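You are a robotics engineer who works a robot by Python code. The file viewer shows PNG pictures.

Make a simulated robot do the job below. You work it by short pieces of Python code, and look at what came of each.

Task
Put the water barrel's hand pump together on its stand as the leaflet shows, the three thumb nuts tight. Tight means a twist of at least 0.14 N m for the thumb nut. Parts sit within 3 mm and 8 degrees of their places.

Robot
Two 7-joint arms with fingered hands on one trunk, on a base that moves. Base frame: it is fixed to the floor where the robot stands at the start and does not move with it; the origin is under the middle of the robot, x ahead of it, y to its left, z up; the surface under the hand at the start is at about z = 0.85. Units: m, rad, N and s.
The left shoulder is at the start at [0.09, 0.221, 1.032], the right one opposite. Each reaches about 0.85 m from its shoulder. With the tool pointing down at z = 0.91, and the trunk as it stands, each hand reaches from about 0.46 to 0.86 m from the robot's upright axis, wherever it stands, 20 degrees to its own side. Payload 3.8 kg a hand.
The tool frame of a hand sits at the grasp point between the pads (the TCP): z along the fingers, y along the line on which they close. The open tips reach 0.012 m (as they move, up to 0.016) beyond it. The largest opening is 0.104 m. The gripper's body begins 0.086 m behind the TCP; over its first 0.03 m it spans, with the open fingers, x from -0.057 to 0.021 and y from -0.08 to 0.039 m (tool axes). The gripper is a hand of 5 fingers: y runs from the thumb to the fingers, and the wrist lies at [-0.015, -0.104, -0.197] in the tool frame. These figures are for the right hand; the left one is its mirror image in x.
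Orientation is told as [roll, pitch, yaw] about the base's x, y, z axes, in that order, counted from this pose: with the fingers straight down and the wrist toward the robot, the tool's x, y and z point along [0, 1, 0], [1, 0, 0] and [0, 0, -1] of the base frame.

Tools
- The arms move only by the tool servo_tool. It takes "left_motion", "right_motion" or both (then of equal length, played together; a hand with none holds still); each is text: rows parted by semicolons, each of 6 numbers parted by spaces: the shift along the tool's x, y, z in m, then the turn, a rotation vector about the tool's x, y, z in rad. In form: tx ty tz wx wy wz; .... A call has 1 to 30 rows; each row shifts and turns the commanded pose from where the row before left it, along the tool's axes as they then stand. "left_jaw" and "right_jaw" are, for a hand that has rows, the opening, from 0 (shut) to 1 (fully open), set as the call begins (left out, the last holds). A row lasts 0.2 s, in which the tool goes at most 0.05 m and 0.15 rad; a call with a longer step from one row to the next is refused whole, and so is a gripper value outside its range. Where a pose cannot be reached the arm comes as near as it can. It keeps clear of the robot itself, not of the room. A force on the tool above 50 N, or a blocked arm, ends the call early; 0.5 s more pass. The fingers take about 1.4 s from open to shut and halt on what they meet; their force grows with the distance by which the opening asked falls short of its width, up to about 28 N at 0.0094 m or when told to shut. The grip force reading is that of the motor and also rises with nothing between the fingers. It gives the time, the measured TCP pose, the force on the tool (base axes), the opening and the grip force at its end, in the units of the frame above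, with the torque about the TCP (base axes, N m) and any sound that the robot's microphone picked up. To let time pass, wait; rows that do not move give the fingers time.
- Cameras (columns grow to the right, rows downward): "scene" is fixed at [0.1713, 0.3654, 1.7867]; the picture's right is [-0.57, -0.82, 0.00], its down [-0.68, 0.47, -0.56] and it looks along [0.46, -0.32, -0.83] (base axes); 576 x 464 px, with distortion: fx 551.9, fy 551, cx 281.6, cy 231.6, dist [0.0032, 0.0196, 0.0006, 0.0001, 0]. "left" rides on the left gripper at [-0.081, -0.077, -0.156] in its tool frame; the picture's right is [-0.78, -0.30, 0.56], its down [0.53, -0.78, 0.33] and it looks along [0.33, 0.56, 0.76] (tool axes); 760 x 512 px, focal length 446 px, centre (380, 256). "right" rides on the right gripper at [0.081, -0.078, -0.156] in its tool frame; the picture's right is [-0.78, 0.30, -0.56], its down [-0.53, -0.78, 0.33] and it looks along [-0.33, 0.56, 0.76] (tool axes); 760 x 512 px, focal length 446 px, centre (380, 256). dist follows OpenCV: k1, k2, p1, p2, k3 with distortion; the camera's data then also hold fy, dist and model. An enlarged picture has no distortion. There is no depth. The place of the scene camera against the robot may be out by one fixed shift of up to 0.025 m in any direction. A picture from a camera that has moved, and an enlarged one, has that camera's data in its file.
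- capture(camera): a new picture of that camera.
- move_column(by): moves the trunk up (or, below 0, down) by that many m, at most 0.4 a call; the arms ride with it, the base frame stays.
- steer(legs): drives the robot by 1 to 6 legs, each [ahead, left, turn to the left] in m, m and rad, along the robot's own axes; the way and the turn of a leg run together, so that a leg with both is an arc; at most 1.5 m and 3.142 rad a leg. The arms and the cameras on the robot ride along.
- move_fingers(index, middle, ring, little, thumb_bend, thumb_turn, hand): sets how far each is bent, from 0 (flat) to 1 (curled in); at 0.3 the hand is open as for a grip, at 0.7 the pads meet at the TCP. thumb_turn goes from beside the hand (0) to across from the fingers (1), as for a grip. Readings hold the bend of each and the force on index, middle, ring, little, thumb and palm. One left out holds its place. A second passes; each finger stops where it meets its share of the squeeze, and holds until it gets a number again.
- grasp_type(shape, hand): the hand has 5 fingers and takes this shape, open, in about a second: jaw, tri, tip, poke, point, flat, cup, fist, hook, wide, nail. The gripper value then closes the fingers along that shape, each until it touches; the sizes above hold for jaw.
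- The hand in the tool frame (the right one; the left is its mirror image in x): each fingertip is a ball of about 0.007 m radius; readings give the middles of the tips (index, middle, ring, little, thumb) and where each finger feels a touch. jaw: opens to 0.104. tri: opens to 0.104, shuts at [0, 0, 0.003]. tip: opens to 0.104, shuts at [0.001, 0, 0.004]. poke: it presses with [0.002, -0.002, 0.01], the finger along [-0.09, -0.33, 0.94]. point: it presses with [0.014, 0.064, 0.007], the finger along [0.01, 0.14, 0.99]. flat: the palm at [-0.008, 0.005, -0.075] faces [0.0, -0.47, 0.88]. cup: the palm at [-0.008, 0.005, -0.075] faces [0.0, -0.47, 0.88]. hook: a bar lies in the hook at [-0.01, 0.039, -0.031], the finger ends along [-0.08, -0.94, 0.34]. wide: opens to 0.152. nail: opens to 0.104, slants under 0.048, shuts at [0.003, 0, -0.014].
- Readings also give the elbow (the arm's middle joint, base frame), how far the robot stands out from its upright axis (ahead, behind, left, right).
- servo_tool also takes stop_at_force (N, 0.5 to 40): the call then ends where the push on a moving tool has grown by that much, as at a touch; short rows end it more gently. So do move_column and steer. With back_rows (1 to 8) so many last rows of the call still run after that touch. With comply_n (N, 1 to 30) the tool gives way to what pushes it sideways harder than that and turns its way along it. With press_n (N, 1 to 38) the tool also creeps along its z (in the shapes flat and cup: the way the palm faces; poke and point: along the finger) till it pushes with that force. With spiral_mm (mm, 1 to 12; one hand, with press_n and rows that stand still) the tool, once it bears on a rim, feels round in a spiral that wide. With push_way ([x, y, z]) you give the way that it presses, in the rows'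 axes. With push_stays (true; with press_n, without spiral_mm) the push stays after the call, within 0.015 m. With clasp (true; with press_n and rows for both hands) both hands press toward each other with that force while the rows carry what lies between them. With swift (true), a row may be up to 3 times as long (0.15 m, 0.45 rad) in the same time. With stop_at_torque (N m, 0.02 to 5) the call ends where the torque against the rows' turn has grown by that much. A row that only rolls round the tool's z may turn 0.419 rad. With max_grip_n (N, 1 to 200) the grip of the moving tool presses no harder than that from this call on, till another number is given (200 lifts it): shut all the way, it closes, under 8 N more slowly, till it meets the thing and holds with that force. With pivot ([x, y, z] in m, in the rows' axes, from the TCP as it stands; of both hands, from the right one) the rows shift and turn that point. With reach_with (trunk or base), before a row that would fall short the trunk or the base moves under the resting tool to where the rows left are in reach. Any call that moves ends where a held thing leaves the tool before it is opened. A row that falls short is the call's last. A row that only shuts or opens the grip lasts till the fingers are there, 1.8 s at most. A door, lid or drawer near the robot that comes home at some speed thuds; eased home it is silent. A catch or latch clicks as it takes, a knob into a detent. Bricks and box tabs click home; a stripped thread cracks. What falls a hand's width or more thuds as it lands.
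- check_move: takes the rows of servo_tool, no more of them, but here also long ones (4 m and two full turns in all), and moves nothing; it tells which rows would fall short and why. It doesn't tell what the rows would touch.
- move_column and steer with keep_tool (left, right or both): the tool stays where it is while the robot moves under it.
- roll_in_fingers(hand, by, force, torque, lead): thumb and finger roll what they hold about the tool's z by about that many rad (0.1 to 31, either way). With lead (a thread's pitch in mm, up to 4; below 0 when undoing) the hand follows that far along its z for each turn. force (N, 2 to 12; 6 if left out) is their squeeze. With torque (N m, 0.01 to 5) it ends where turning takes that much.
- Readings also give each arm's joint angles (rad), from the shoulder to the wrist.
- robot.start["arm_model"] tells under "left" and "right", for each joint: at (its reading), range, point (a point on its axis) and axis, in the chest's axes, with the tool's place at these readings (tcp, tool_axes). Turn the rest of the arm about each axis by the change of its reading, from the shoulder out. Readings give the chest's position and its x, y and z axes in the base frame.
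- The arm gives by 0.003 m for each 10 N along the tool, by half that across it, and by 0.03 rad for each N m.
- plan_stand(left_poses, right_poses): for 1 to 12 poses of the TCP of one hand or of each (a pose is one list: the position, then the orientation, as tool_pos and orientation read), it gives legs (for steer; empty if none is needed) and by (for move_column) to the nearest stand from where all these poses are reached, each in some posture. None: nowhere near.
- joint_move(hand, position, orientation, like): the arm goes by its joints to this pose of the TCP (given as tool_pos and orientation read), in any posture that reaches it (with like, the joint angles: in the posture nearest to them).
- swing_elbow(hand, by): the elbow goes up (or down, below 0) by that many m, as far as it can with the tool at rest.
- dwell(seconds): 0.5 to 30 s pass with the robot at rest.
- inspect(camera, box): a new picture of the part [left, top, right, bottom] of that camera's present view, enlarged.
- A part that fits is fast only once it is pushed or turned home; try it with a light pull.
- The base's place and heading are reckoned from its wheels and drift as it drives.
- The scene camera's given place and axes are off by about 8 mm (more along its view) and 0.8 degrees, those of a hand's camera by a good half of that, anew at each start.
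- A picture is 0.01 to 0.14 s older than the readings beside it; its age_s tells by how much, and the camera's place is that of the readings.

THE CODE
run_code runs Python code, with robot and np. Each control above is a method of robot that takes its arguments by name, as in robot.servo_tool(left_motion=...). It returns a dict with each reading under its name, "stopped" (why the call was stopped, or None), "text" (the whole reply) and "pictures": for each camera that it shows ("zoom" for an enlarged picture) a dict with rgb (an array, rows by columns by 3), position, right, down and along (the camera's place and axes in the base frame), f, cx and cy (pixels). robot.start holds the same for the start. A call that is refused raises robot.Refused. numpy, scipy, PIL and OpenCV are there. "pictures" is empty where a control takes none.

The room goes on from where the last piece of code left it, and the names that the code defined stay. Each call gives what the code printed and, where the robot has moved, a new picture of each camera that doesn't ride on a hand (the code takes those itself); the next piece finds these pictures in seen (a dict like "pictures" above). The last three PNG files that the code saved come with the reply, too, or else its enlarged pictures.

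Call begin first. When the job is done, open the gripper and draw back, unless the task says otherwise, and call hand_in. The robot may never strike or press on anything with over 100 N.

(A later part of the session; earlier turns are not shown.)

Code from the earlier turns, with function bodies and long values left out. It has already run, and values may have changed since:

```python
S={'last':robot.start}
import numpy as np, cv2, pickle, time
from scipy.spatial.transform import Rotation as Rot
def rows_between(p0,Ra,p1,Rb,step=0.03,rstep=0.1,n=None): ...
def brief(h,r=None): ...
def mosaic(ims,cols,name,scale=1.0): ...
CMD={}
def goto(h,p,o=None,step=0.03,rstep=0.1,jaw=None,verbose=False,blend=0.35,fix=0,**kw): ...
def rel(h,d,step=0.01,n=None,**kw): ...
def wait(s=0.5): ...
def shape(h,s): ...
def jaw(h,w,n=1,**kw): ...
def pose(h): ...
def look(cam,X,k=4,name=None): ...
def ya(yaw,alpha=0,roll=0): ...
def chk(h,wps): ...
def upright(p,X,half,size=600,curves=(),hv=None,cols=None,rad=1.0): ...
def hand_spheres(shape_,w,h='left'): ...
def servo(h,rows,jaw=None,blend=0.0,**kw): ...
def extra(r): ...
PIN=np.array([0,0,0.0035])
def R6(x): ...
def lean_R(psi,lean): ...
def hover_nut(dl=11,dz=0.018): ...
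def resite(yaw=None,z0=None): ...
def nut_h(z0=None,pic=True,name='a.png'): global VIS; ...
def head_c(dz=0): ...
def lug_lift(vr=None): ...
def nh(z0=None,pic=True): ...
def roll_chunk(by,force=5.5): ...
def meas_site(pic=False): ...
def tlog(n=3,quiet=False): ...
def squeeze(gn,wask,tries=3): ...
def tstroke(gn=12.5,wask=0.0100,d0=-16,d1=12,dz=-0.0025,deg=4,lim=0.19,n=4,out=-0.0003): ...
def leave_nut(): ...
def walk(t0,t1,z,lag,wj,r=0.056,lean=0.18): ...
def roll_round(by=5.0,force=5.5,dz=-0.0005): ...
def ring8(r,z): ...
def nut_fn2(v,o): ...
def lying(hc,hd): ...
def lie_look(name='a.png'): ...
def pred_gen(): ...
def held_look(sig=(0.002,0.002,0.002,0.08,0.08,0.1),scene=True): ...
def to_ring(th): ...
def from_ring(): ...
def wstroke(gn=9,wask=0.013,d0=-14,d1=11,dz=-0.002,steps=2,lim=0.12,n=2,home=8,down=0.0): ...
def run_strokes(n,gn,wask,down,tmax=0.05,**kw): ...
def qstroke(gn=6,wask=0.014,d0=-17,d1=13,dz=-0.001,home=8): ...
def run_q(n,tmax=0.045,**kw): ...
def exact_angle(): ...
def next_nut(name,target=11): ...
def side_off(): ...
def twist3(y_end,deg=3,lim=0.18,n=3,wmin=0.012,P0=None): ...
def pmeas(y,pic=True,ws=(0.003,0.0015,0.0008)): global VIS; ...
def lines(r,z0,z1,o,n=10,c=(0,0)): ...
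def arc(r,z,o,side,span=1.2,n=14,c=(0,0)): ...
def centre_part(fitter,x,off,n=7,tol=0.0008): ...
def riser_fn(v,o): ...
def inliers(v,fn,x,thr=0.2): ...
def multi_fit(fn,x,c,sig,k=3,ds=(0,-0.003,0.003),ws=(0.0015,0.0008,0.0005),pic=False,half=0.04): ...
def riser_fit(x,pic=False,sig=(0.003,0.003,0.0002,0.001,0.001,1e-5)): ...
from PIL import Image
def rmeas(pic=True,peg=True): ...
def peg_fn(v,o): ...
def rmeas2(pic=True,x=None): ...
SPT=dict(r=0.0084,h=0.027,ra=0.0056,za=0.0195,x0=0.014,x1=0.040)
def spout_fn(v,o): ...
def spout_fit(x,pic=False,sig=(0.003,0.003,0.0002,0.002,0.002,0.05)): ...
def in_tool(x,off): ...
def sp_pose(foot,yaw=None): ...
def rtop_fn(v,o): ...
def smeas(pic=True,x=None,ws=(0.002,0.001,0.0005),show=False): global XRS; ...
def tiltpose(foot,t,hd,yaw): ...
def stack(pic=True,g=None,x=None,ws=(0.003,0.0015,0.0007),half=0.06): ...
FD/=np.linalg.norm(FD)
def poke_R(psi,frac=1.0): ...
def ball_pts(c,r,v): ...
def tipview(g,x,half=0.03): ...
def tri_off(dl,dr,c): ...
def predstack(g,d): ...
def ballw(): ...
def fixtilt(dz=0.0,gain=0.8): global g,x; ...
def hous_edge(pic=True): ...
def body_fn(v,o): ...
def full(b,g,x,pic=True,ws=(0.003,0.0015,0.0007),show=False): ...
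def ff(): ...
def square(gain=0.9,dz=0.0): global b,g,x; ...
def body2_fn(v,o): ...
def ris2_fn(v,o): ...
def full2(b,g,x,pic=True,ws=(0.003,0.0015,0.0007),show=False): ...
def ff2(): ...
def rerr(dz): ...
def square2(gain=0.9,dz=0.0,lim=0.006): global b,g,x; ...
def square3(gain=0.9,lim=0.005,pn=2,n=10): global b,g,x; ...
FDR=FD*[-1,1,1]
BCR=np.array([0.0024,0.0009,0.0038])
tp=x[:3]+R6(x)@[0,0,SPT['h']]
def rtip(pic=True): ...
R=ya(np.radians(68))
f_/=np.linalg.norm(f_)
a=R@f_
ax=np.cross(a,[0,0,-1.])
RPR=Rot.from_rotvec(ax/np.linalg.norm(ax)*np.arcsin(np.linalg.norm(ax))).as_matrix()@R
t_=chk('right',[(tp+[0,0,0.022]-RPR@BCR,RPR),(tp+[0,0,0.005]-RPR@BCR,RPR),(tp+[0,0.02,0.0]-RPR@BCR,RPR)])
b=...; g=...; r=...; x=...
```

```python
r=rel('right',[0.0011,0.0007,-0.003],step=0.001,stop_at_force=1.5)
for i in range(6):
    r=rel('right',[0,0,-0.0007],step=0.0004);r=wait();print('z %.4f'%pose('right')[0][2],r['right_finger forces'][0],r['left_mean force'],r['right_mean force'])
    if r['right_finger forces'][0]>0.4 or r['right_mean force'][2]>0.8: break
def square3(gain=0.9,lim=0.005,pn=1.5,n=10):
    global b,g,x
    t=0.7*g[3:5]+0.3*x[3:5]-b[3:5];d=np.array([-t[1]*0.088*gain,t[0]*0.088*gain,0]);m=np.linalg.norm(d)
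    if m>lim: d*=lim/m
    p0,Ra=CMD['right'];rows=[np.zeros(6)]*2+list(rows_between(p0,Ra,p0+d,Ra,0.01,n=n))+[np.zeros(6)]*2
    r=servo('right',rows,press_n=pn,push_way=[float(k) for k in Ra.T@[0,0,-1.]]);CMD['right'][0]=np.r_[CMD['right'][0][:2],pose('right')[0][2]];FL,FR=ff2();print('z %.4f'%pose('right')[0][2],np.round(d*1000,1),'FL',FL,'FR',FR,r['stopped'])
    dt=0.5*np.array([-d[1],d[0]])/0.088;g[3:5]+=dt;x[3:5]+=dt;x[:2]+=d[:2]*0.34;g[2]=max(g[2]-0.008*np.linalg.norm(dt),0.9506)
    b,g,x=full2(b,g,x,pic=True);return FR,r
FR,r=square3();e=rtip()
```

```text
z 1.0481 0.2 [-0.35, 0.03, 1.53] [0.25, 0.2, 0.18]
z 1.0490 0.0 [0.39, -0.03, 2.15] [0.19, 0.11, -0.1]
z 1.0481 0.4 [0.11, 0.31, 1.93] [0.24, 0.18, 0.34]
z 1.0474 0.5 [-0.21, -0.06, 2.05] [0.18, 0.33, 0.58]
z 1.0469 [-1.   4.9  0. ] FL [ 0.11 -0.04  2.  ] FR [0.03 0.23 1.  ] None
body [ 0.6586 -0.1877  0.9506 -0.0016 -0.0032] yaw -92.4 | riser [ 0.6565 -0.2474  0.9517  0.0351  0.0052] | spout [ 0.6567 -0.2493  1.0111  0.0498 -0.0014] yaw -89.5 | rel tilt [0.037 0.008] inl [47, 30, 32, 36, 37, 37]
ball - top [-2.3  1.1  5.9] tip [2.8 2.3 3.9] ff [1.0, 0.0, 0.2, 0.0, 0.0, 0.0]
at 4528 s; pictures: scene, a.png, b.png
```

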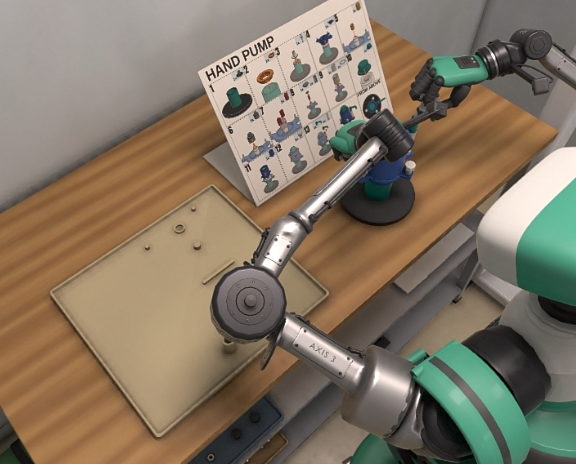

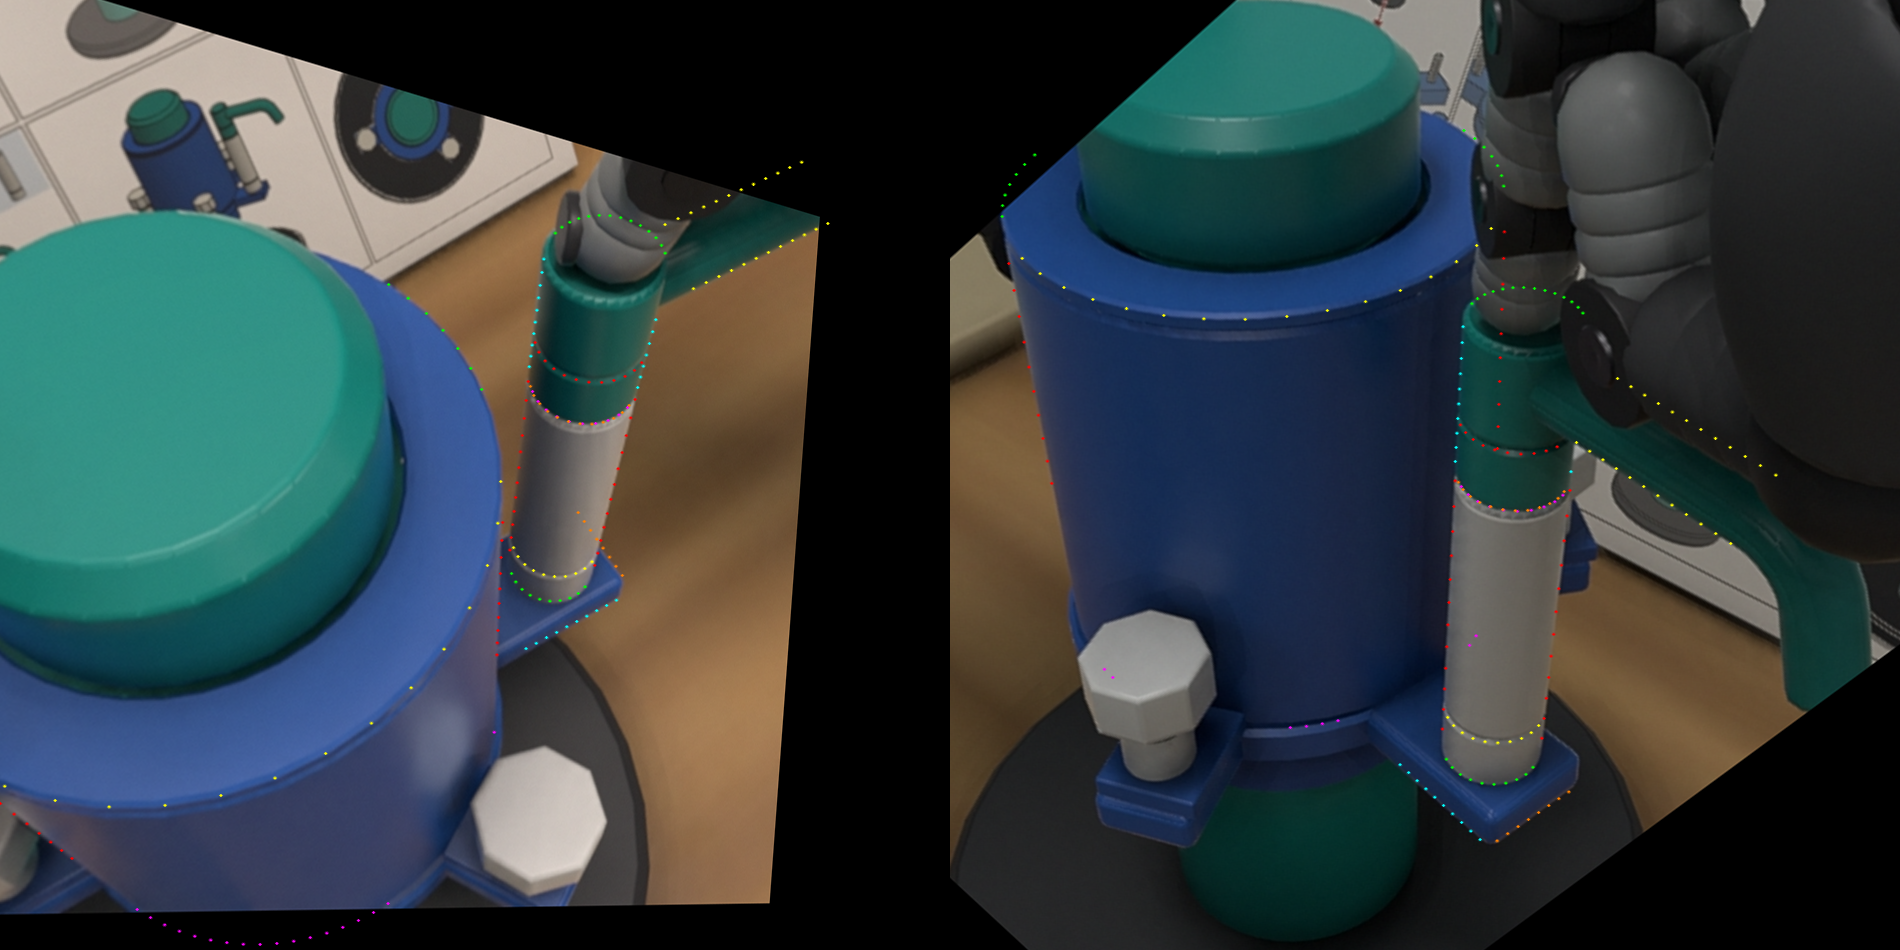

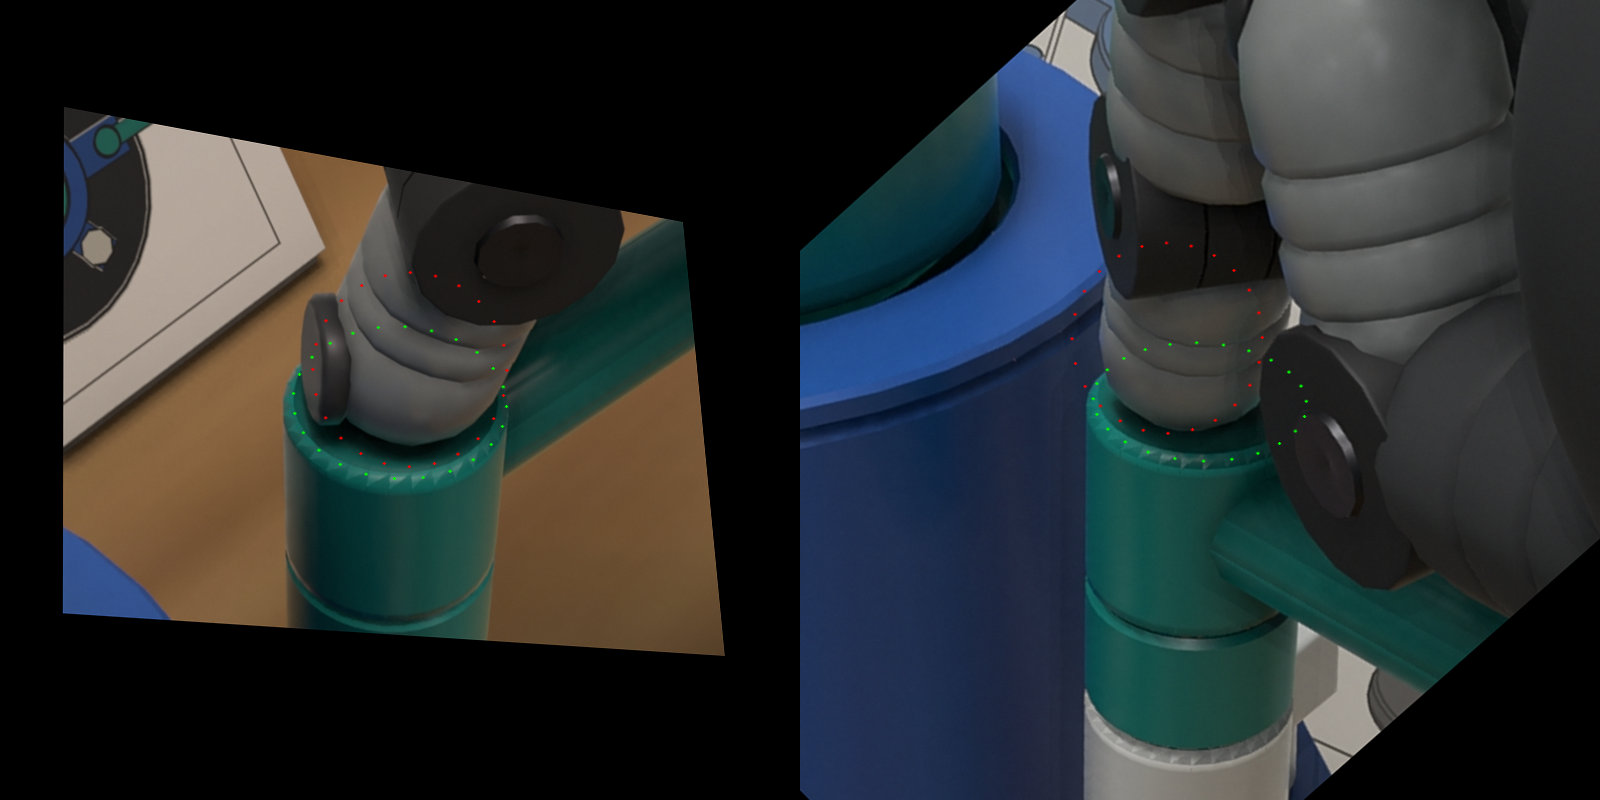

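```python
snap=False
for i in range(3):
    if np.linalg.norm(0.7*g[3:5]+0.3*x[3:5]-b[3:5])<0.012: break
    FR,r=square3(gain=0.7,n=6);snap|='snap' in r['text']
for pn in (2.5,3.5,5):
    if snap or np.linalg.norm(g[3:5]-b[3:5])>0.05: break
    FR,r=square3(gain=0.5,pn=pn,n=4);snap|='snap' in r['text']
print(snap);e=rtip()
```

```text
z 1.0453 [-0.4  2.5  0. ] FL [-0.16  0.06  2.27] FR [-0.14  0.07  1.55] None
body [ 0.6586 -0.1874  0.9507 -0.0027 -0.0033] yaw -92.5 | riser [ 0.6563 -0.247   0.9513  0.0068  0.0018] | spout [ 0.6563 -0.2473  1.0109  0.017  -0.0099] yaw -89.5 | rel tilt [0.01  0.005] inl [46, 38, 35, 33, 36, 36]
z 1.0454 [-0.1  0.8  0. ] FL [-0.09  0.07  2.01] FR [0.02 0.13 1.28] None
body [ 0.6588 -0.1877  0.9506 -0.0024 -0.0036] yaw -92.7 | riser [ 0.6563 -0.2472  0.9512 -0.0018 -0.    ] | spout [ 0.6562 -0.2469  1.0109  0.0059 -0.0073] yaw -89.7 | rel tilt [0.001 0.004] inl [45, 32, 34, 29, 36, 37]
z 1.0447 [-0.1  0.1  0. ] FL [0.08 0.06 2.13] FR [0.32 0.05 2.92] None
body [ 0.6588 -0.1878  0.9507 -0.0012 -0.005 ] yaw -92.7 | riser [ 0.6562 -0.2472  0.9511  0.0014  0.0008] | spout [ 0.6562 -0.2471  1.0108  0.0075 -0.013 ] yaw -89.7 | rel tilt [0.003 0.006] inl [47, 36, 34, 30, 39, 35]
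z 1.0449 [-0.1  0.2  0. ] FL [0.06 0.08 2.64] FR [ 0.29 -0.24  3.98] None
body [ 0.6588 -0.1873  0.9507  0.0015 -0.0072] yaw -92.8 | riser [ 0.6562 -0.2467  0.951   0.0022  0.0015] | spout [ 0.6563 -0.2465  1.0106  0.0096 -0.0171] yaw -89.3 | rel tilt [0.001 0.009] inl [44, 34, 36, 28, 34, 33]
z 1.0439 [-0.1  0.1  0. ] FL [ 0.05 -0.41  2.72] FR [ 0.26 -0.3   4.7 ] None
body [ 0.6583 -0.1867  0.9509  0.0065 -0.009 ] yaw -92.7 | riser [ 0.6557 -0.246   0.951   0.0067 -0.0018] | spout [ 0.6555 -0.2462  1.0106  0.0141 -0.0164] yaw -89.4 | rel tilt [0.    0.007] inl [45, 33, 36, 32, 36, 35]
False
ball - top [-0.6  0.   3.6] tip [1.8 2.8 3.9] ff [5.2, 0.0, 0.0, 0.0, 0.1, 0.0]
at 4543 s; pictures: scene, a.png, b.png
```

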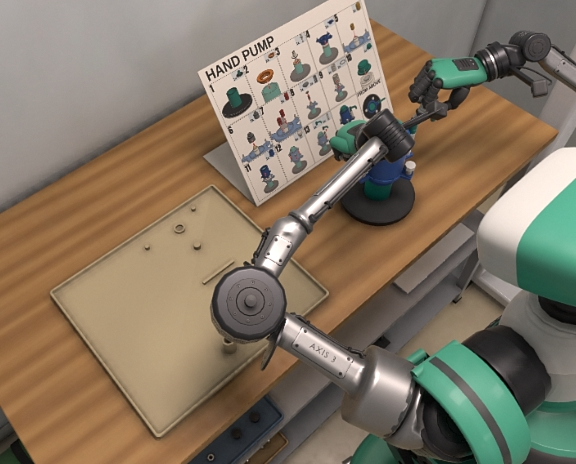

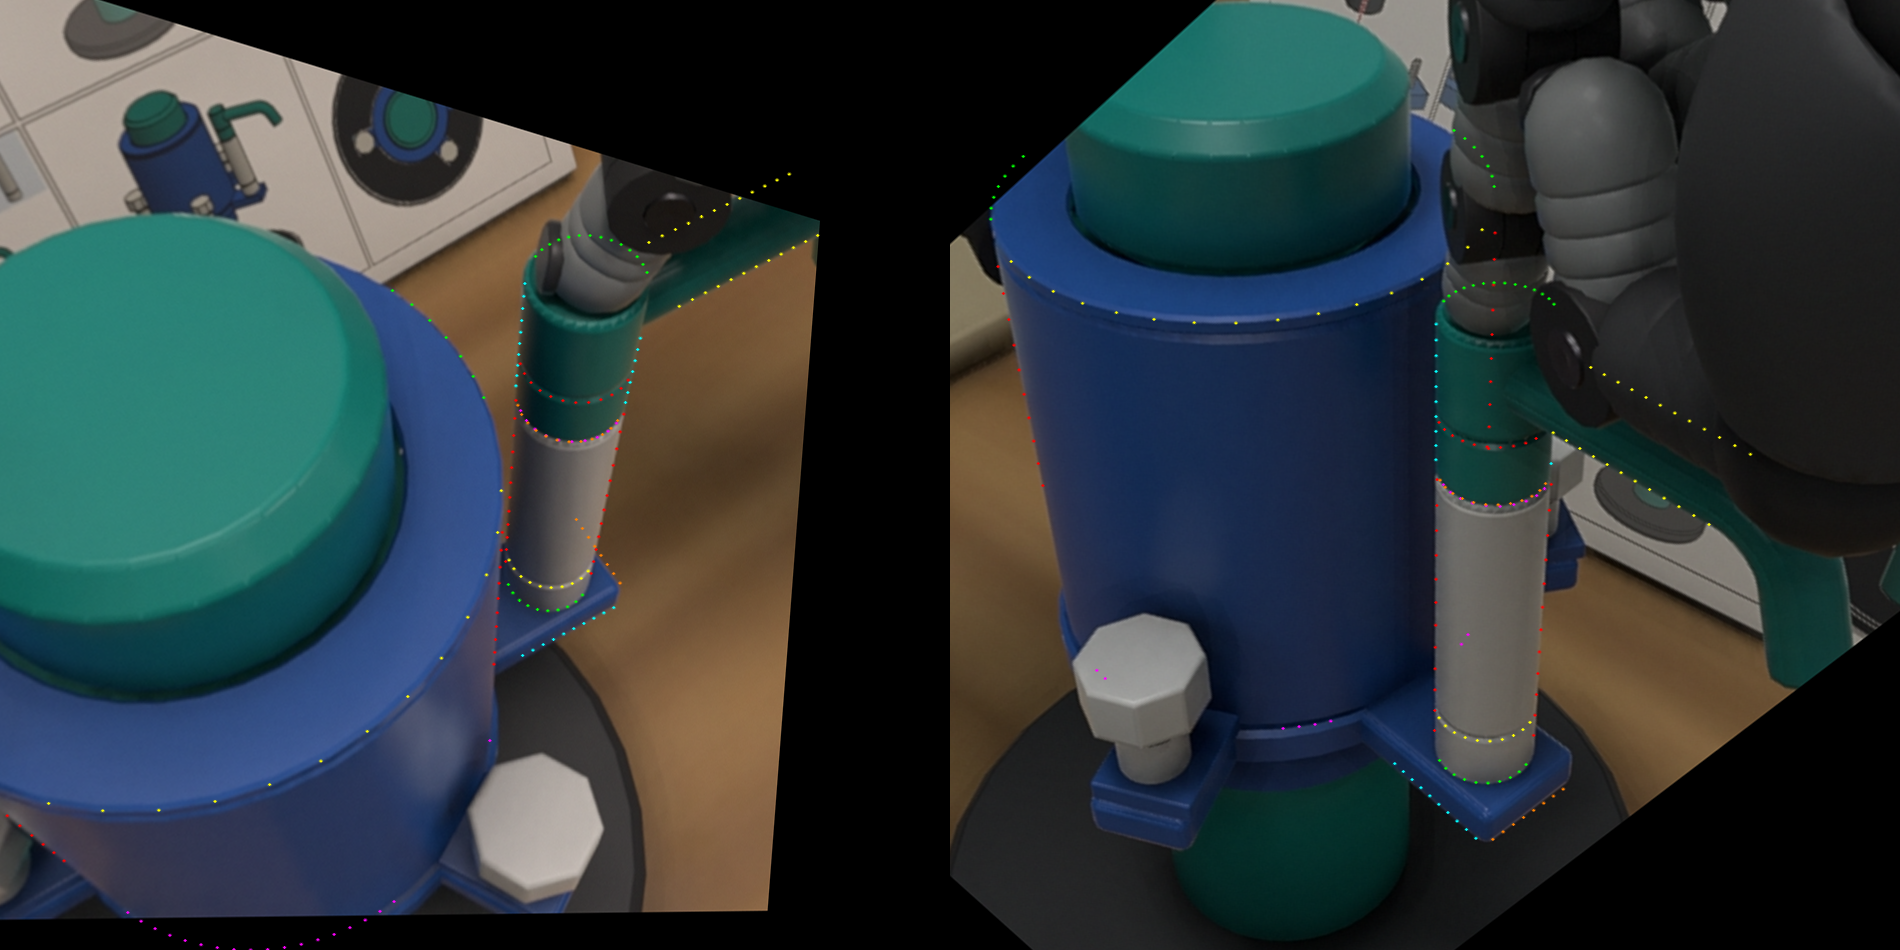

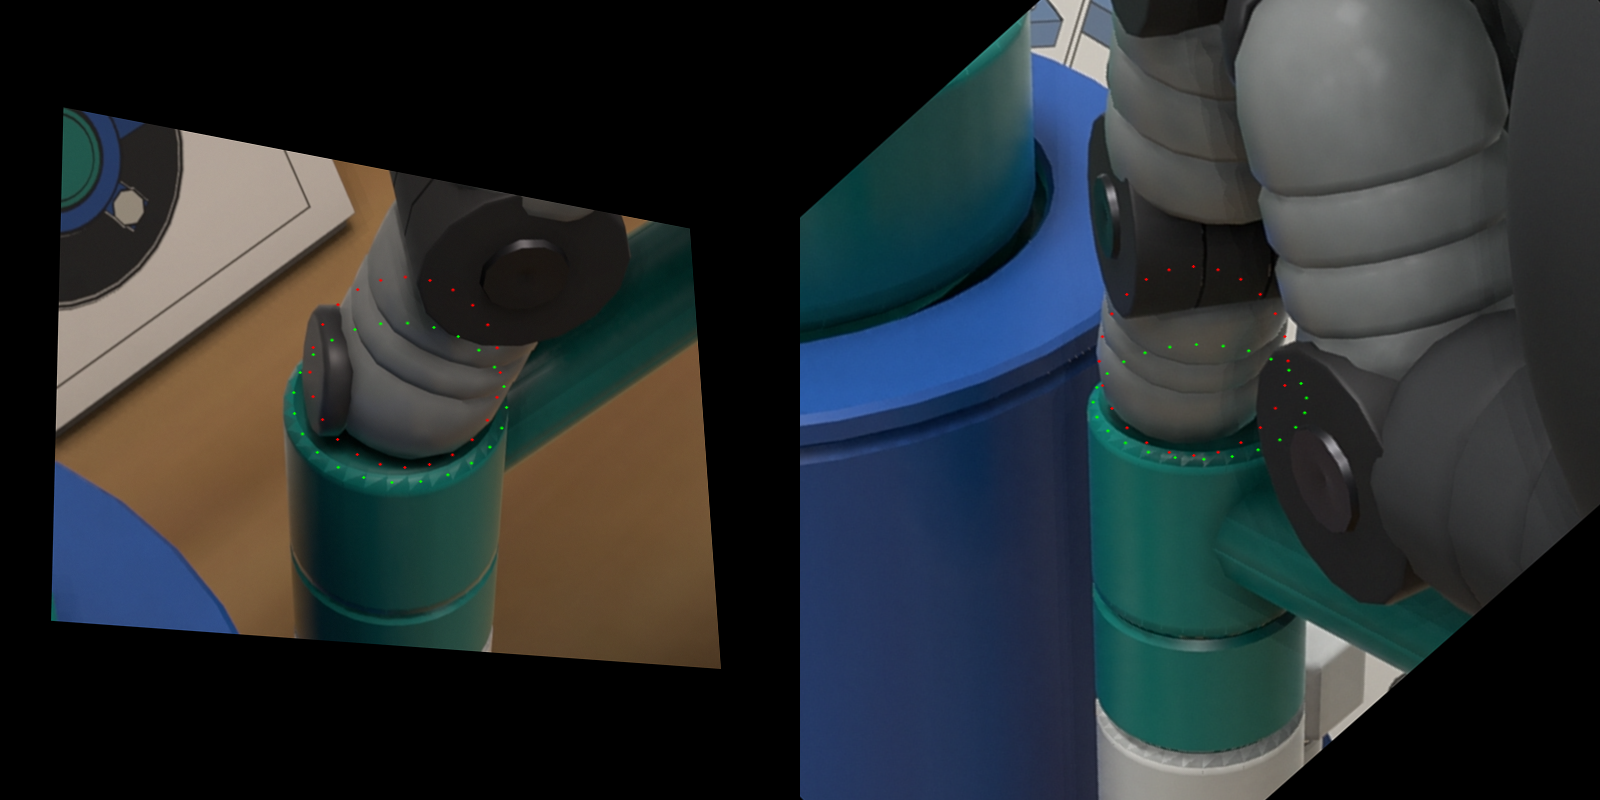

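```python
HEARD=[];_extra0=extra
def extra(r):
    if 'heard' in r: HEARD.append((r.get('time_s'),r['heard']))
    _extra0(r)
for pn in (6.5,8,10,12):
    if HEARD or np.linalg.norm(g[3:5]-b[3:5])>0.04 or np.linalg.norm(b[3:5])>0.05: break
    FR,r=square3(gain=0.5,pn=pn,n=4)
    if 'snap' in r['text']: break
print(HEARD);e=rtip()
```

```text
z 1.0435 [-0.1  0.1  0. ] FL [ 0.4  -0.1   2.91] FR [ 0.34 -0.24  6.71] None
body [ 0.6578 -0.186   0.9508  0.0082 -0.0074] yaw -92.4 | riser [ 0.6557 -0.2453  0.9507  0.0077 -0.0002] | spout [ 0.6557 -0.2456  1.0103  0.0177 -0.0179] yaw -88.9 | rel tilt [-0.001  0.007] inl [45, 36, 27, 29, 36, 34]
z 1.0443 [-0.1  0.1  0. ] FL [-0.17  0.31  3.13] FR [ 0.25 -0.6   7.73] None
body [ 0.6579 -0.1859  0.9507  0.0106 -0.0067] yaw -92.1 | riser [ 0.656  -0.2452  0.9504  0.0055 -0.0004] | spout [ 0.656  -0.2454  1.01    0.0145 -0.0186] yaw -88.8 | rel tilt [-0.005  0.006] inl [47, 33, 24, 28, 37, 37]
z 1.0431 [-0.  -0.1  0. ] FL [-0.03  0.09  3.64] FR [-0.23 -0.99  9.75] None
body [ 0.6581 -0.1859  0.9507  0.0194 -0.0058] yaw -92.0 | riser [ 0.6562 -0.2456  0.9501  0.0089  0.0006] | spout [ 0.6563 -0.246   1.0096  0.0169 -0.0133] yaw -89.0 | rel tilt [-0.011  0.006] inl [46, 35, 29, 36, 36, 34]
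z 1.0410 [-0.1 -0.4  0. ] FL [0.29 0.02 4.62] FR [ 0.16 -1.08 12.65] None
body [ 0.6577 -0.1855  0.9514  0.0351 -0.0076] yaw -91.9 | riser [ 0.6559 -0.2455  0.9502  0.02   -0.0054] | spout [ 0.6555 -0.2465  1.0097  0.0251 -0.0079] yaw -89.6 | rel tilt [-0.015  0.002] inl [44, 29, 25, 37, 37, 26]
[]
ball - top [-2.1 -0.8  2.1] tip [2.2 2.8 4.5] ff [12.5, 0.0, 0.0, 0.0, 0.0, 0.0]
at 4554 s; pictures: scene, a.png, b.png
```

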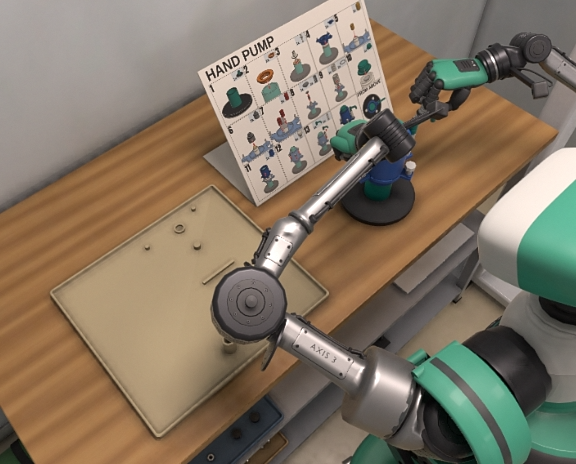

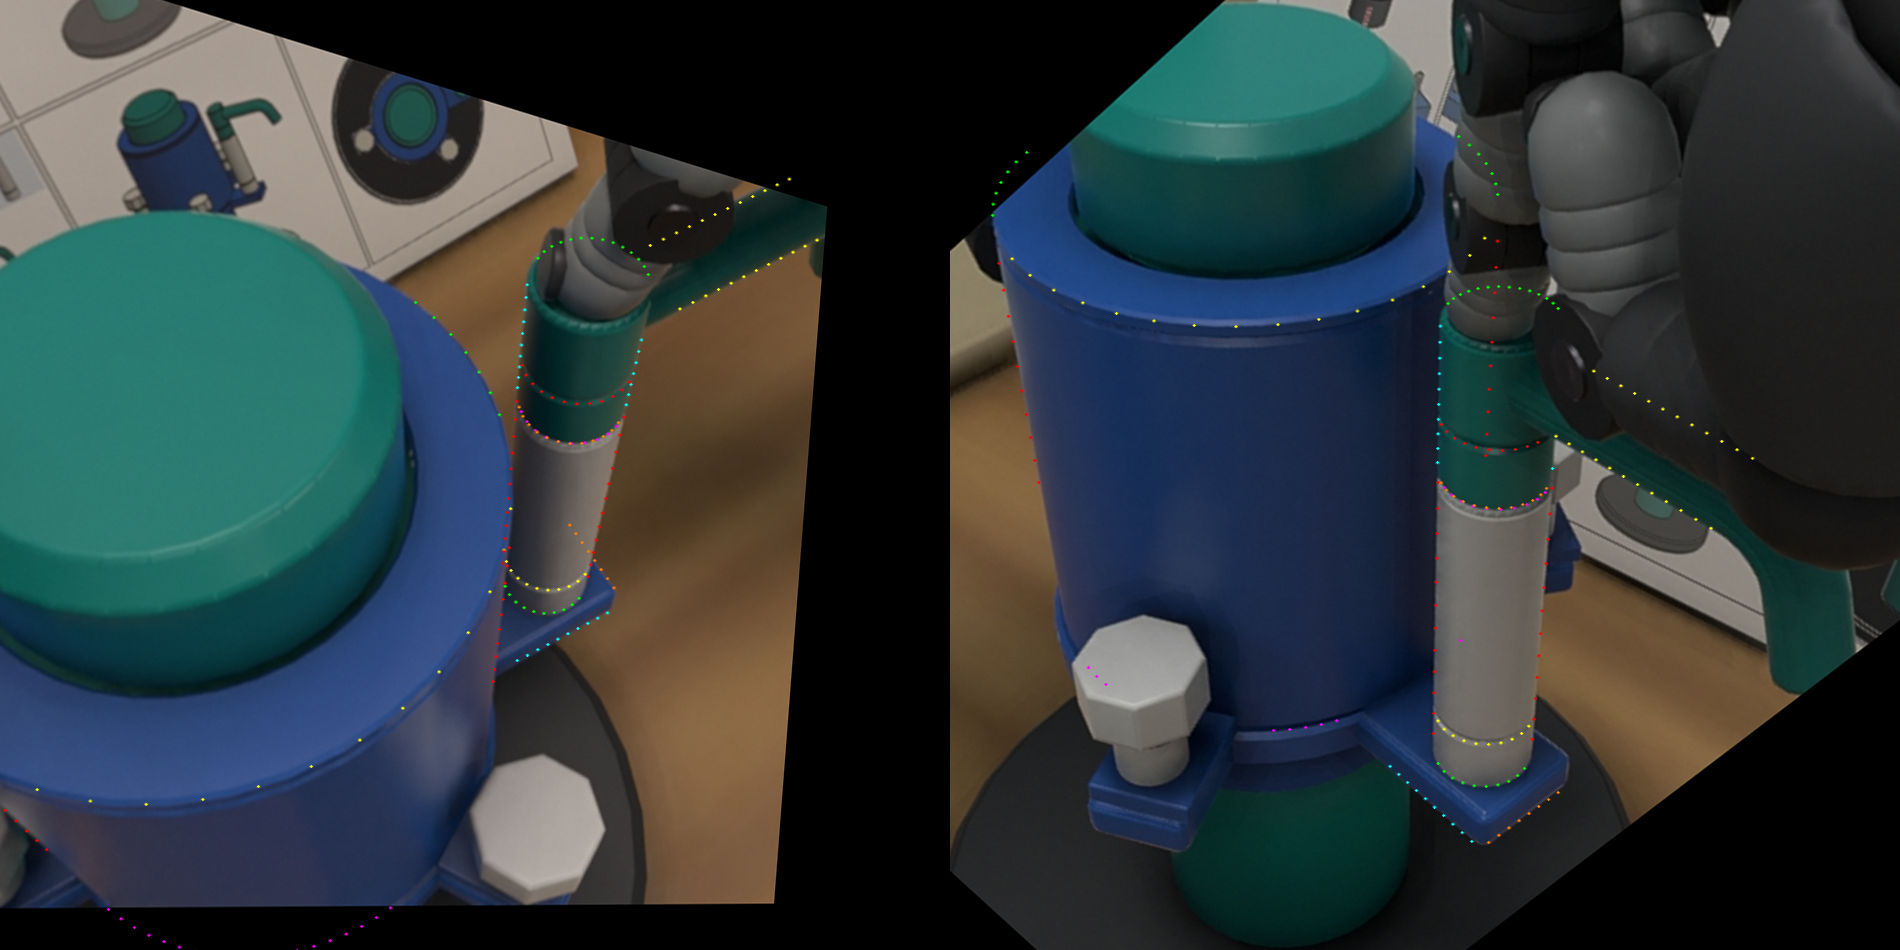

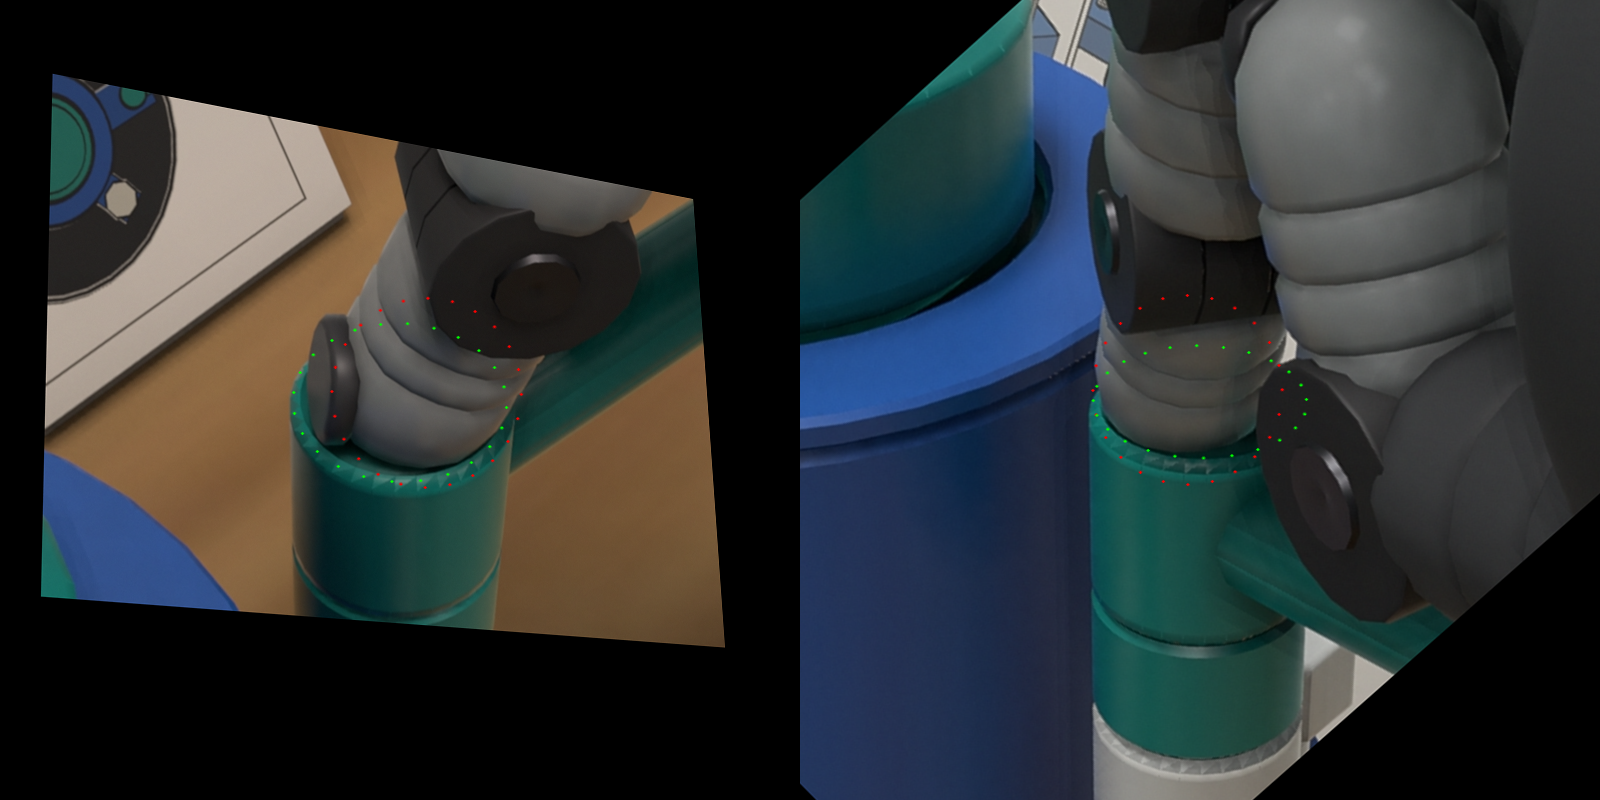

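```python
for pn in (7,3,1.2):
    FR,r=square3(gain=0.6,pn=pn,n=4)
r=rel('right',[0,-0.001,0.004],step=0.0007);print(ff2())
b,g,x=full2(b,g,x,pic=True,ws=(0.006,0.003,0.0015,0.0007));print(HEARD)
```

```text
z 1.0420 [-0.1 -0.7  0. ] FL [0.01 0.45 2.95] FR [-0.08 -0.28  6.34] None
body [ 0.6575 -0.1857  0.9509  0.0163 -0.0051] yaw -92.5 | riser [ 0.6552 -0.2452  0.9504  0.0186  0.0036] | spout [ 0.6554 -0.246   1.0101  0.0299 -0.0106] yaw -89.2 | rel tilt [0.002 0.009] inl [40, 32, 31, 26, 37, 32]
z 1.0444 [-0.2  0.3  0. ] FL [-0.14  0.28  2.77] FR [ 0.4  -0.08  3.65] None
body [ 0.6576 -0.1859  0.9507  0.0058 -0.0053] yaw -92.5 | riser [ 0.6552 -0.2457  0.951   0.0112  0.0006] | spout [ 0.6552 -0.2462  1.0105  0.0224 -0.0149] yaw -89.4 | rel tilt [0.005 0.006] inl [44, 31, 32, 38, 36, 33]
z 1.0455 [-0.1  0.5  0. ] FL [-0.13  0.57  1.89] FR [ 0.01 -0.21  1.38] None
body [ 0.6579 -0.1858  0.9507 -0.0016 -0.0038] yaw -92.8 | riser [ 0.6552 -0.2453  0.9512  0.0116  0.0017] | spout [ 0.6553 -0.2458  1.0109  0.0205 -0.0151] yaw -89.6 | rel tilt [0.013 0.006] inl [46, 35, 31, 28, 39, 36]
(array([-0.06,  0.46,  1.74]), array([ 0.2 , -0.09, -0.03]))
body [ 0.6574 -0.1857  0.9503 -0.0036 -0.0023] yaw -92.6 | riser [ 0.655  -0.2455  0.9522  0.1222  0.0277] | spout [ 0.6567 -0.2528  1.0111  0.1282  0.0236] yaw -90.3 | rel tilt [0.126 0.03 ] inl [48, 35, 33, 38, 30, 34]
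[]
at 4565 s; pictures: scene, a.png
```

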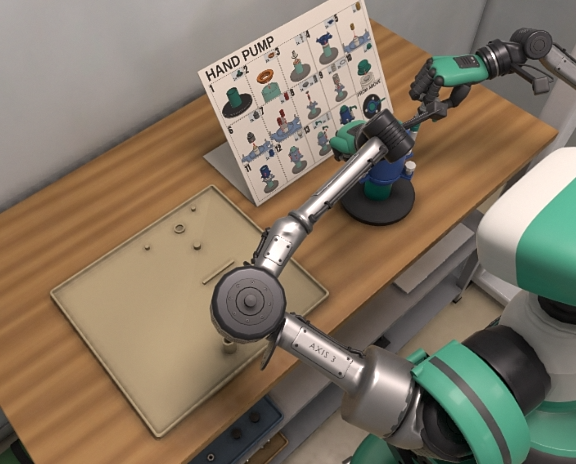

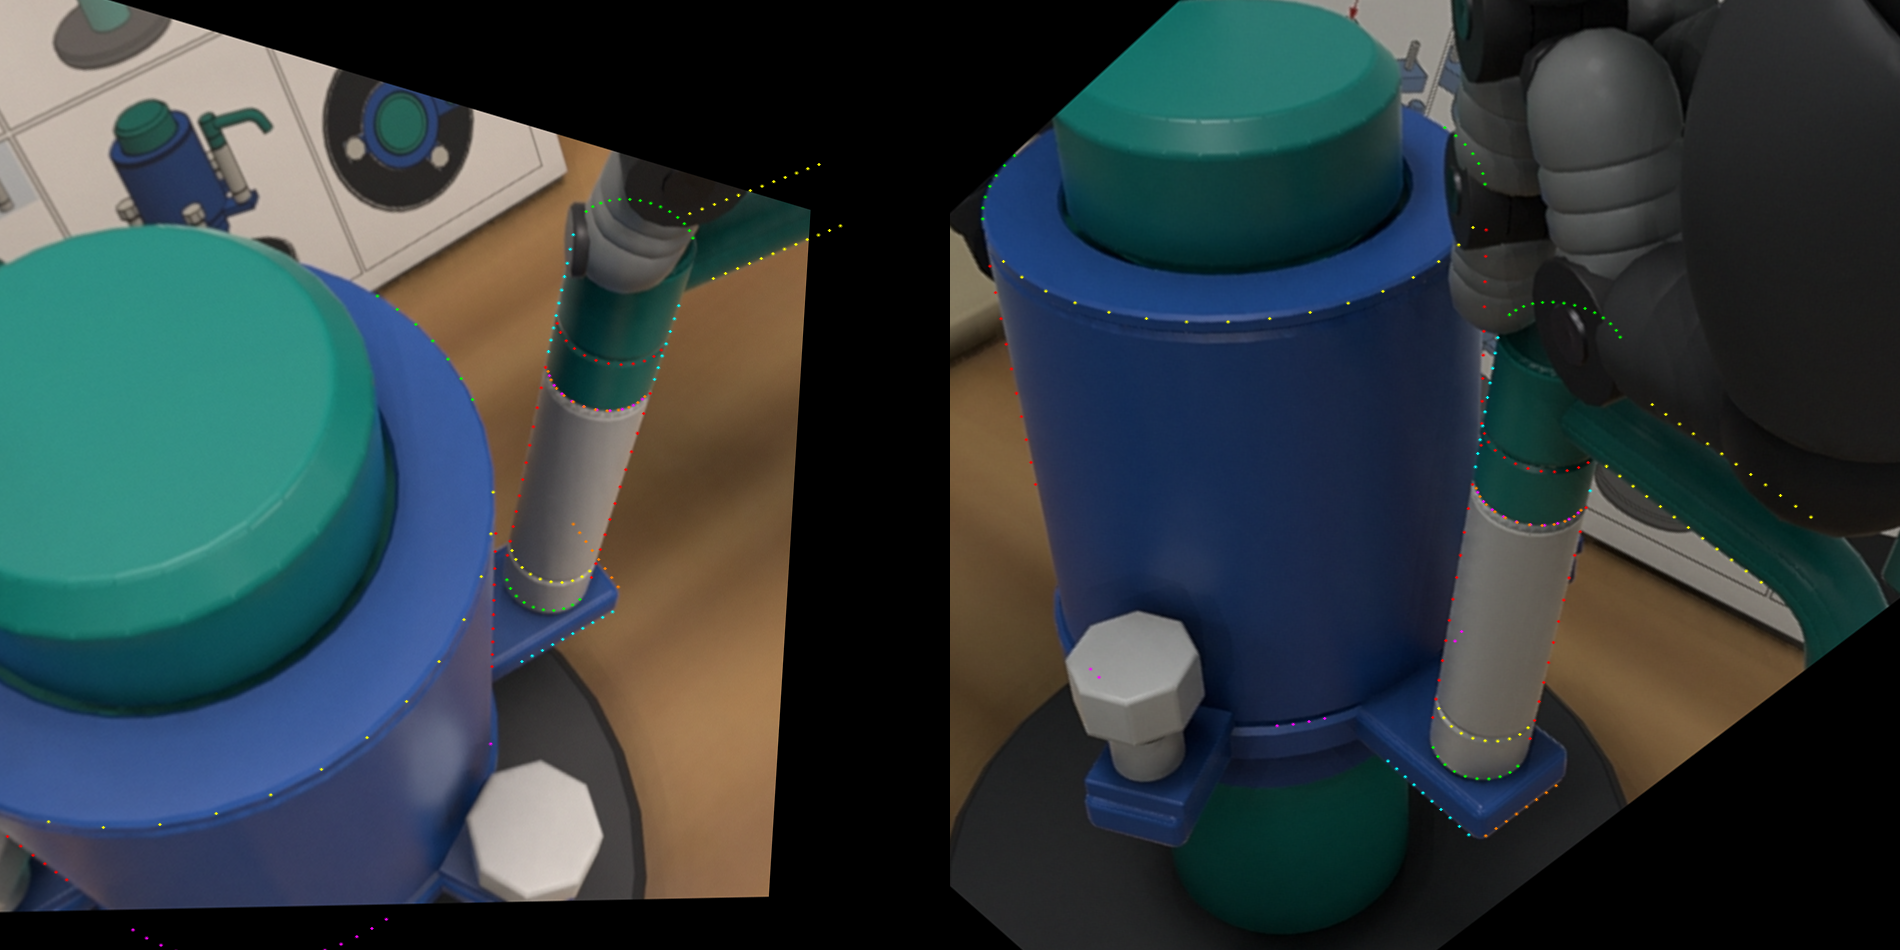

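```python
r=rel('right',[0.002,-0.008,0.03],step=0.004,stop_at_force=2);print(ff2())
def cyl_d(W,c,r,z0,z1):
    dr=np.hypot(W[:,0]-c[0],W[:,1]-c[1])-r;dz=np.maximum(z0-W[:,2],W[:,2]-z1)
    return np.where((dr>0)|(dz>0),np.hypot(np.maximum(dr,0),np.maximum(dz,0)),np.maximum(dr,dz))
SPC=np.array([[u,0,20] for u in range(8,43,4)]+[[48,0,18.5],[53,0,13],[55.5,0,6],[57,0,1]])/1000
def world_clear(p,R,sph,b,g,x):
    W=p+sph[:,:3]@R.T;rr=sph[:,3];D={}
    D['hous']=cyl_d(W,b,0.0415,0.93,1.0335);D['cap']=cyl_d(W,b,0.027,1.03,1.0575);D['tube']=cyl_d(W,b,0.028,0.86,0.94);D['disc']=cyl_d(W,b,0.085,0.85,0.868);D['table']=W[:,2]-0.8525
    for k in (1,-1): D['nut%d'%k]=cyl_d(W,b[:2]+0.053*np.array([np.cos(b[5]+k*np.pi/3),np.sin(b[5]+k*np.pi/3)]),0.012,0.943,0.979)
    D['arm']=cyl_d(W,g,0.015,0.944,0.951)
    Wl=(W-x[:3])@R6(x);D['hub']=cyl_d(Wl,[0,0],0.0084,0,0.0275);D['spout']=np.min(np.linalg.norm(Wl[:,None]-SPC[None],axis=2),1)-0.0055
    e=np.array([0.047,-0.418]);e/=np.linalg.norm(e);n=np.array([e[1],-e[0]]);dl=(W[:,:2]-[0.775,0.038])@n;D['leaf']=(dl+(W[:,2]-0.8525)*0.33)*0.95
    D={k:(v-rr).min() for k,v in D.items()};k=min(D,key=D.get);return D[k],k
so_,sc_=hand_spheres('tip',0.028,'right'),hand_spheres('tip',0.010,'right');print(np.round(so_[[0,11,22]]*1000),np.round(so_[-8:]*1000))
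gu=np.r_[g[:2],0.951,0,0,0];xu=np.r_[g[:2],1.011,0,0,x[5]]
res=[]
for hz in (0.02,0.028,0.036,0.045):
  for ps in range(-70,71,10):
    for ln in (-0.7,-0.9,-1.1,-1.3,-1.5):
        R=lean_R(np.radians(ps),ln);P1=g[:3]+R6(g)@[0,0,hz];P2=gu[:3]+[0,0,hz]
        c=[world_clear(P1-R@(PIN+[0,0,s]),R,so_,b,g,x) for s in (0,0.015,0.03)]+[world_clear(P2-R@PIN,R,sc_,b,gu,xu),world_clear(P2-R@PIN,R,hand_spheres('tip',0.024,'right'),b,gu,xu)]
        m=min(c);res.append((round(m[0]*1000,1),m[1],hz,ps,ln,[round(a[0]*1000) for a in c]))
res.sort(reverse=True)
for a in res[:22]:
    R=lean_R(np.radians(a[3]),a[4]);print(a,chk('right',[(gu[:3]+[0,0,a[2]]-R@(PIN+[0,0,0.05]),R),(gu[:3]+[0,0,a[2]]-R@PIN,R)])[:110])
```

```text
(array([0.1 , 0.44, 2.09]), array([-0.08, -0.23,  0.23]))
[[ -0.  21.   4.   7.]
 [  8.  29. -66.  10.]
 [ -9.   2. -31.   8.]] [[ -30.    5.  -92.   12.]
 [ -30.  -20. -104.   12.]
 [ -30.  -60. -110.   12.]
 [ -46.   28.  -85.   12.]
 [ -46.    5.  -92.   12.]
 [ -46.  -20. -104.   12.]
 [ -46.  -60. -110.   12.]
 [  81.  -77. -156.   30.]]
(np.float64(11.6), 'hous', 0.028, 0, -1.5, [17, 17, 16, 12, 13]) every row is in reach
(np.float64(11.6), 'hous', 0.02, 0, -1.5, [14, 18, 24, 12, 13]) every row is in reach
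(np.float64(11.4), 'hous', 0.02, -10, -1.5, [12, 15, 17, 11, 12]) every row is in reach
(np.float64(10.9), 'spout', 0.02, 0, -1.3, [11, 12, 11, 12, 13]) every row is in reach
(np.float64(9.5), 'hous', 0.036, 10, -1.5, [11, 11, 12, 9, 10]) every row is in reach
(np.float64(9.5), 'hous', 0.028, 10, -1.5, [14, 17, 17, 9, 10]) every row is in reach
(np.float64(9.5), 'hous', 0.02, 10, -1.3, [12, 13, 14, 10, 10]) every row is in reach
(np.float64(9.5), 'hous', 0.02, 10, -1.5, [13, 18, 23, 9, 10]) every row is in reach
(np.float64(8.6), 'spout', 0.036, 0, -1.5, [12, 9, 9, 12, 13]) every row is in reach
(np.float64(8.2), 'spout', 0.02, -20, -1.5, [8, 10, 13, 9, 9]) every row is in reach
(np.float64(8.1), 'spout', 0.028, -10, -1.5, [8, 10, 12, 11, 12]) every row is in reach
(np.float64(6.5), 'hous', 0.028, 20, -1.5, [7, 10, 10, 7, 7]) every row is in reach
(np.float64(6.5), 'hous', 0.02, 20, -1.5, [9, 15, 17, 7, 7]) every row is in reach
(np.float64(5.7), 'hous', 0.02, -30, -1.5, [7, 10, 12, 7, 6]) right hand would fall short: row 1 (row 1: joint 4 at its end (1 is at the shoulder); short by 0.008 m and 0.1
(np.float64(5.6), 'spout', 0.028, 10, -1.3, [9, 6, 7, 9, 10]) every row is in reach
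(np.float64(5.3), 'spout', 0.036, -10, -1.5, [5, 7, 8, 7, 9]) every row is in reach
(np.float64(3.9), 'spout', 0.02, -10, -1.3, [4, 6, 9, 9, 10]) every row is in reach
(np.float64(3.5), 'spout', 0.028, -10, -1.3, [4, 6, 3, 6, 7]) every row is in reach
(np.float64(3.4), 'spout', 0.02, 20, -1.3, [3, 5, 7, 7, 7]) every row is in reach
(np.float64(3.3), 'spout', 0.028, 0, -1.3, [10, 5, 3, 12, 13]) every row is in reach
(np.float64(3.2), 'hous', 0.02, 30, -1.5, [5, 13, 14, 5, 3]) every row is in reach
(np.float64(3.1), 'spout', 0.036, 20, -1.5, [3, 5, 4, 5, 7]) every row is in reach
at 4567 s; pictures: scene
```

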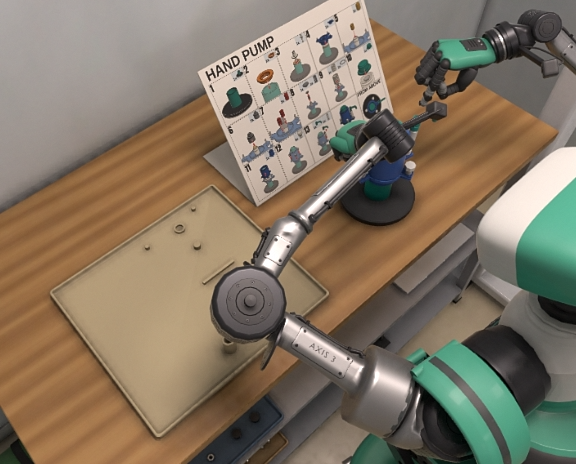

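```python
r=rel('left',[0,0.001,0.008],step=0.001);print(ff2())
RH=lean_R(np.radians(8),-1.5);HZ=0.030;p,R=CMD['right']
PG=g[:3]+R6(g)@[0,0,HZ]
Rm=lean_R(np.radians(30),-0.8)
w=[(p+[0.01,-0.05,0.02],R),([0.70,-0.37,1.08],Rm),(PG-RH@(PIN+[0,0,0.10])+[0.012,0,0.03],RH)]
t_=chk('right',w);print(t_,[np.round(a[0],3) for a in w])
if t_=='every row is in reach':
    for a in w:
        r=goto('right',*a,step=0.012,rstep=0.07,stop_at_force=4);print(r['stopped'],brief('right'),r['right_elbow'],r['right_joint angles'])
        if r['stopped']: break
    shape('right','tip');jaw('right',0.030,max_grip_n=4);wait()
print(brief('right'),brief('left'))
Image.fromarray(np.hstack([robot.capture(camera=c)['pictures'][c]['rgb'] for c in ('left','right')])).save('a.png')
```

```text
(array([-0.12,  0.04,  0.01]), array([-0.05, -0.04,  0.22]))
every row is in reach [array([ 0.666, -0.31 ,  1.099]), array([ 0.7 , -0.37,  1.08]), array([ 0.682, -0.351,  1.019])]
None right pos [ 0.6699 -0.3122  1.0986] rpy [ 0.07  -0.577  1.169] F [-0.2, 0.6, -0.9] T [-0.03, 0.0, 0.04] w 0.0000 grip 0.0 ff [0.1, 0.0, 0.0, 0.0, 0.0, 0.0] stop=None [0.3691, -0.6, 1.0143] [1.503, 1.101, -0.635, 1.686, 2.222, -1.213, -0.565]
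None right pos [ 0.6984 -0.3693  1.0805] rpy [0.804 0.003 0.515] F [0.2, -0.4, -0.2] T [-0.01, -0.05, 0.0] w 0.0000 grip 0.1 ff [0.0, 0.0, 0.0, 0.0, 0.1, 0.0] stop=None [0.4016, -0.5776, 1.0403] [1.716, 0.991, -0.846, 1.285, 2.128, -1.546, 0.197]
None right pos [ 0.6829 -0.3526  1.0163] rpy [ 1.498 -0.003  0.135] F [0.1, -0.5, -0.1] T [0.03, -0.05, -0.03] w 0.0000 grip 0.2 ff [0.0, 0.0, 0.1, 0.1, 0.1, 0.0] stop=None [0.2844, -0.628, 1.0026] [0.944, 1.395, -0.648, 1.759, 2.876, -0.775, 0.091]
right pos [ 0.6832 -0.3524  1.0163] rpy [ 1.499 -0.001  0.137] F [0.3, -0.9, -0.2] T [0.01, 0.0, 0.0] w 0.0309 grip 0.0 ff [0.0, 0.2, 0.0, 0.1, 0.0, 0.0] stop=None left pos [ 0.6572 -0.1335  0.9967] rpy [-0.159  0.001 -0.128] F [0.4, -0.6, 0.2] T [-0.01, -0.03, -0.01] w 0.0000 grip 14.6 ff [0.1, 0.0, 0.0, 0.1, 0.1, 0.1] stop=None
at 4583 s; pictures: scene, a.png
```

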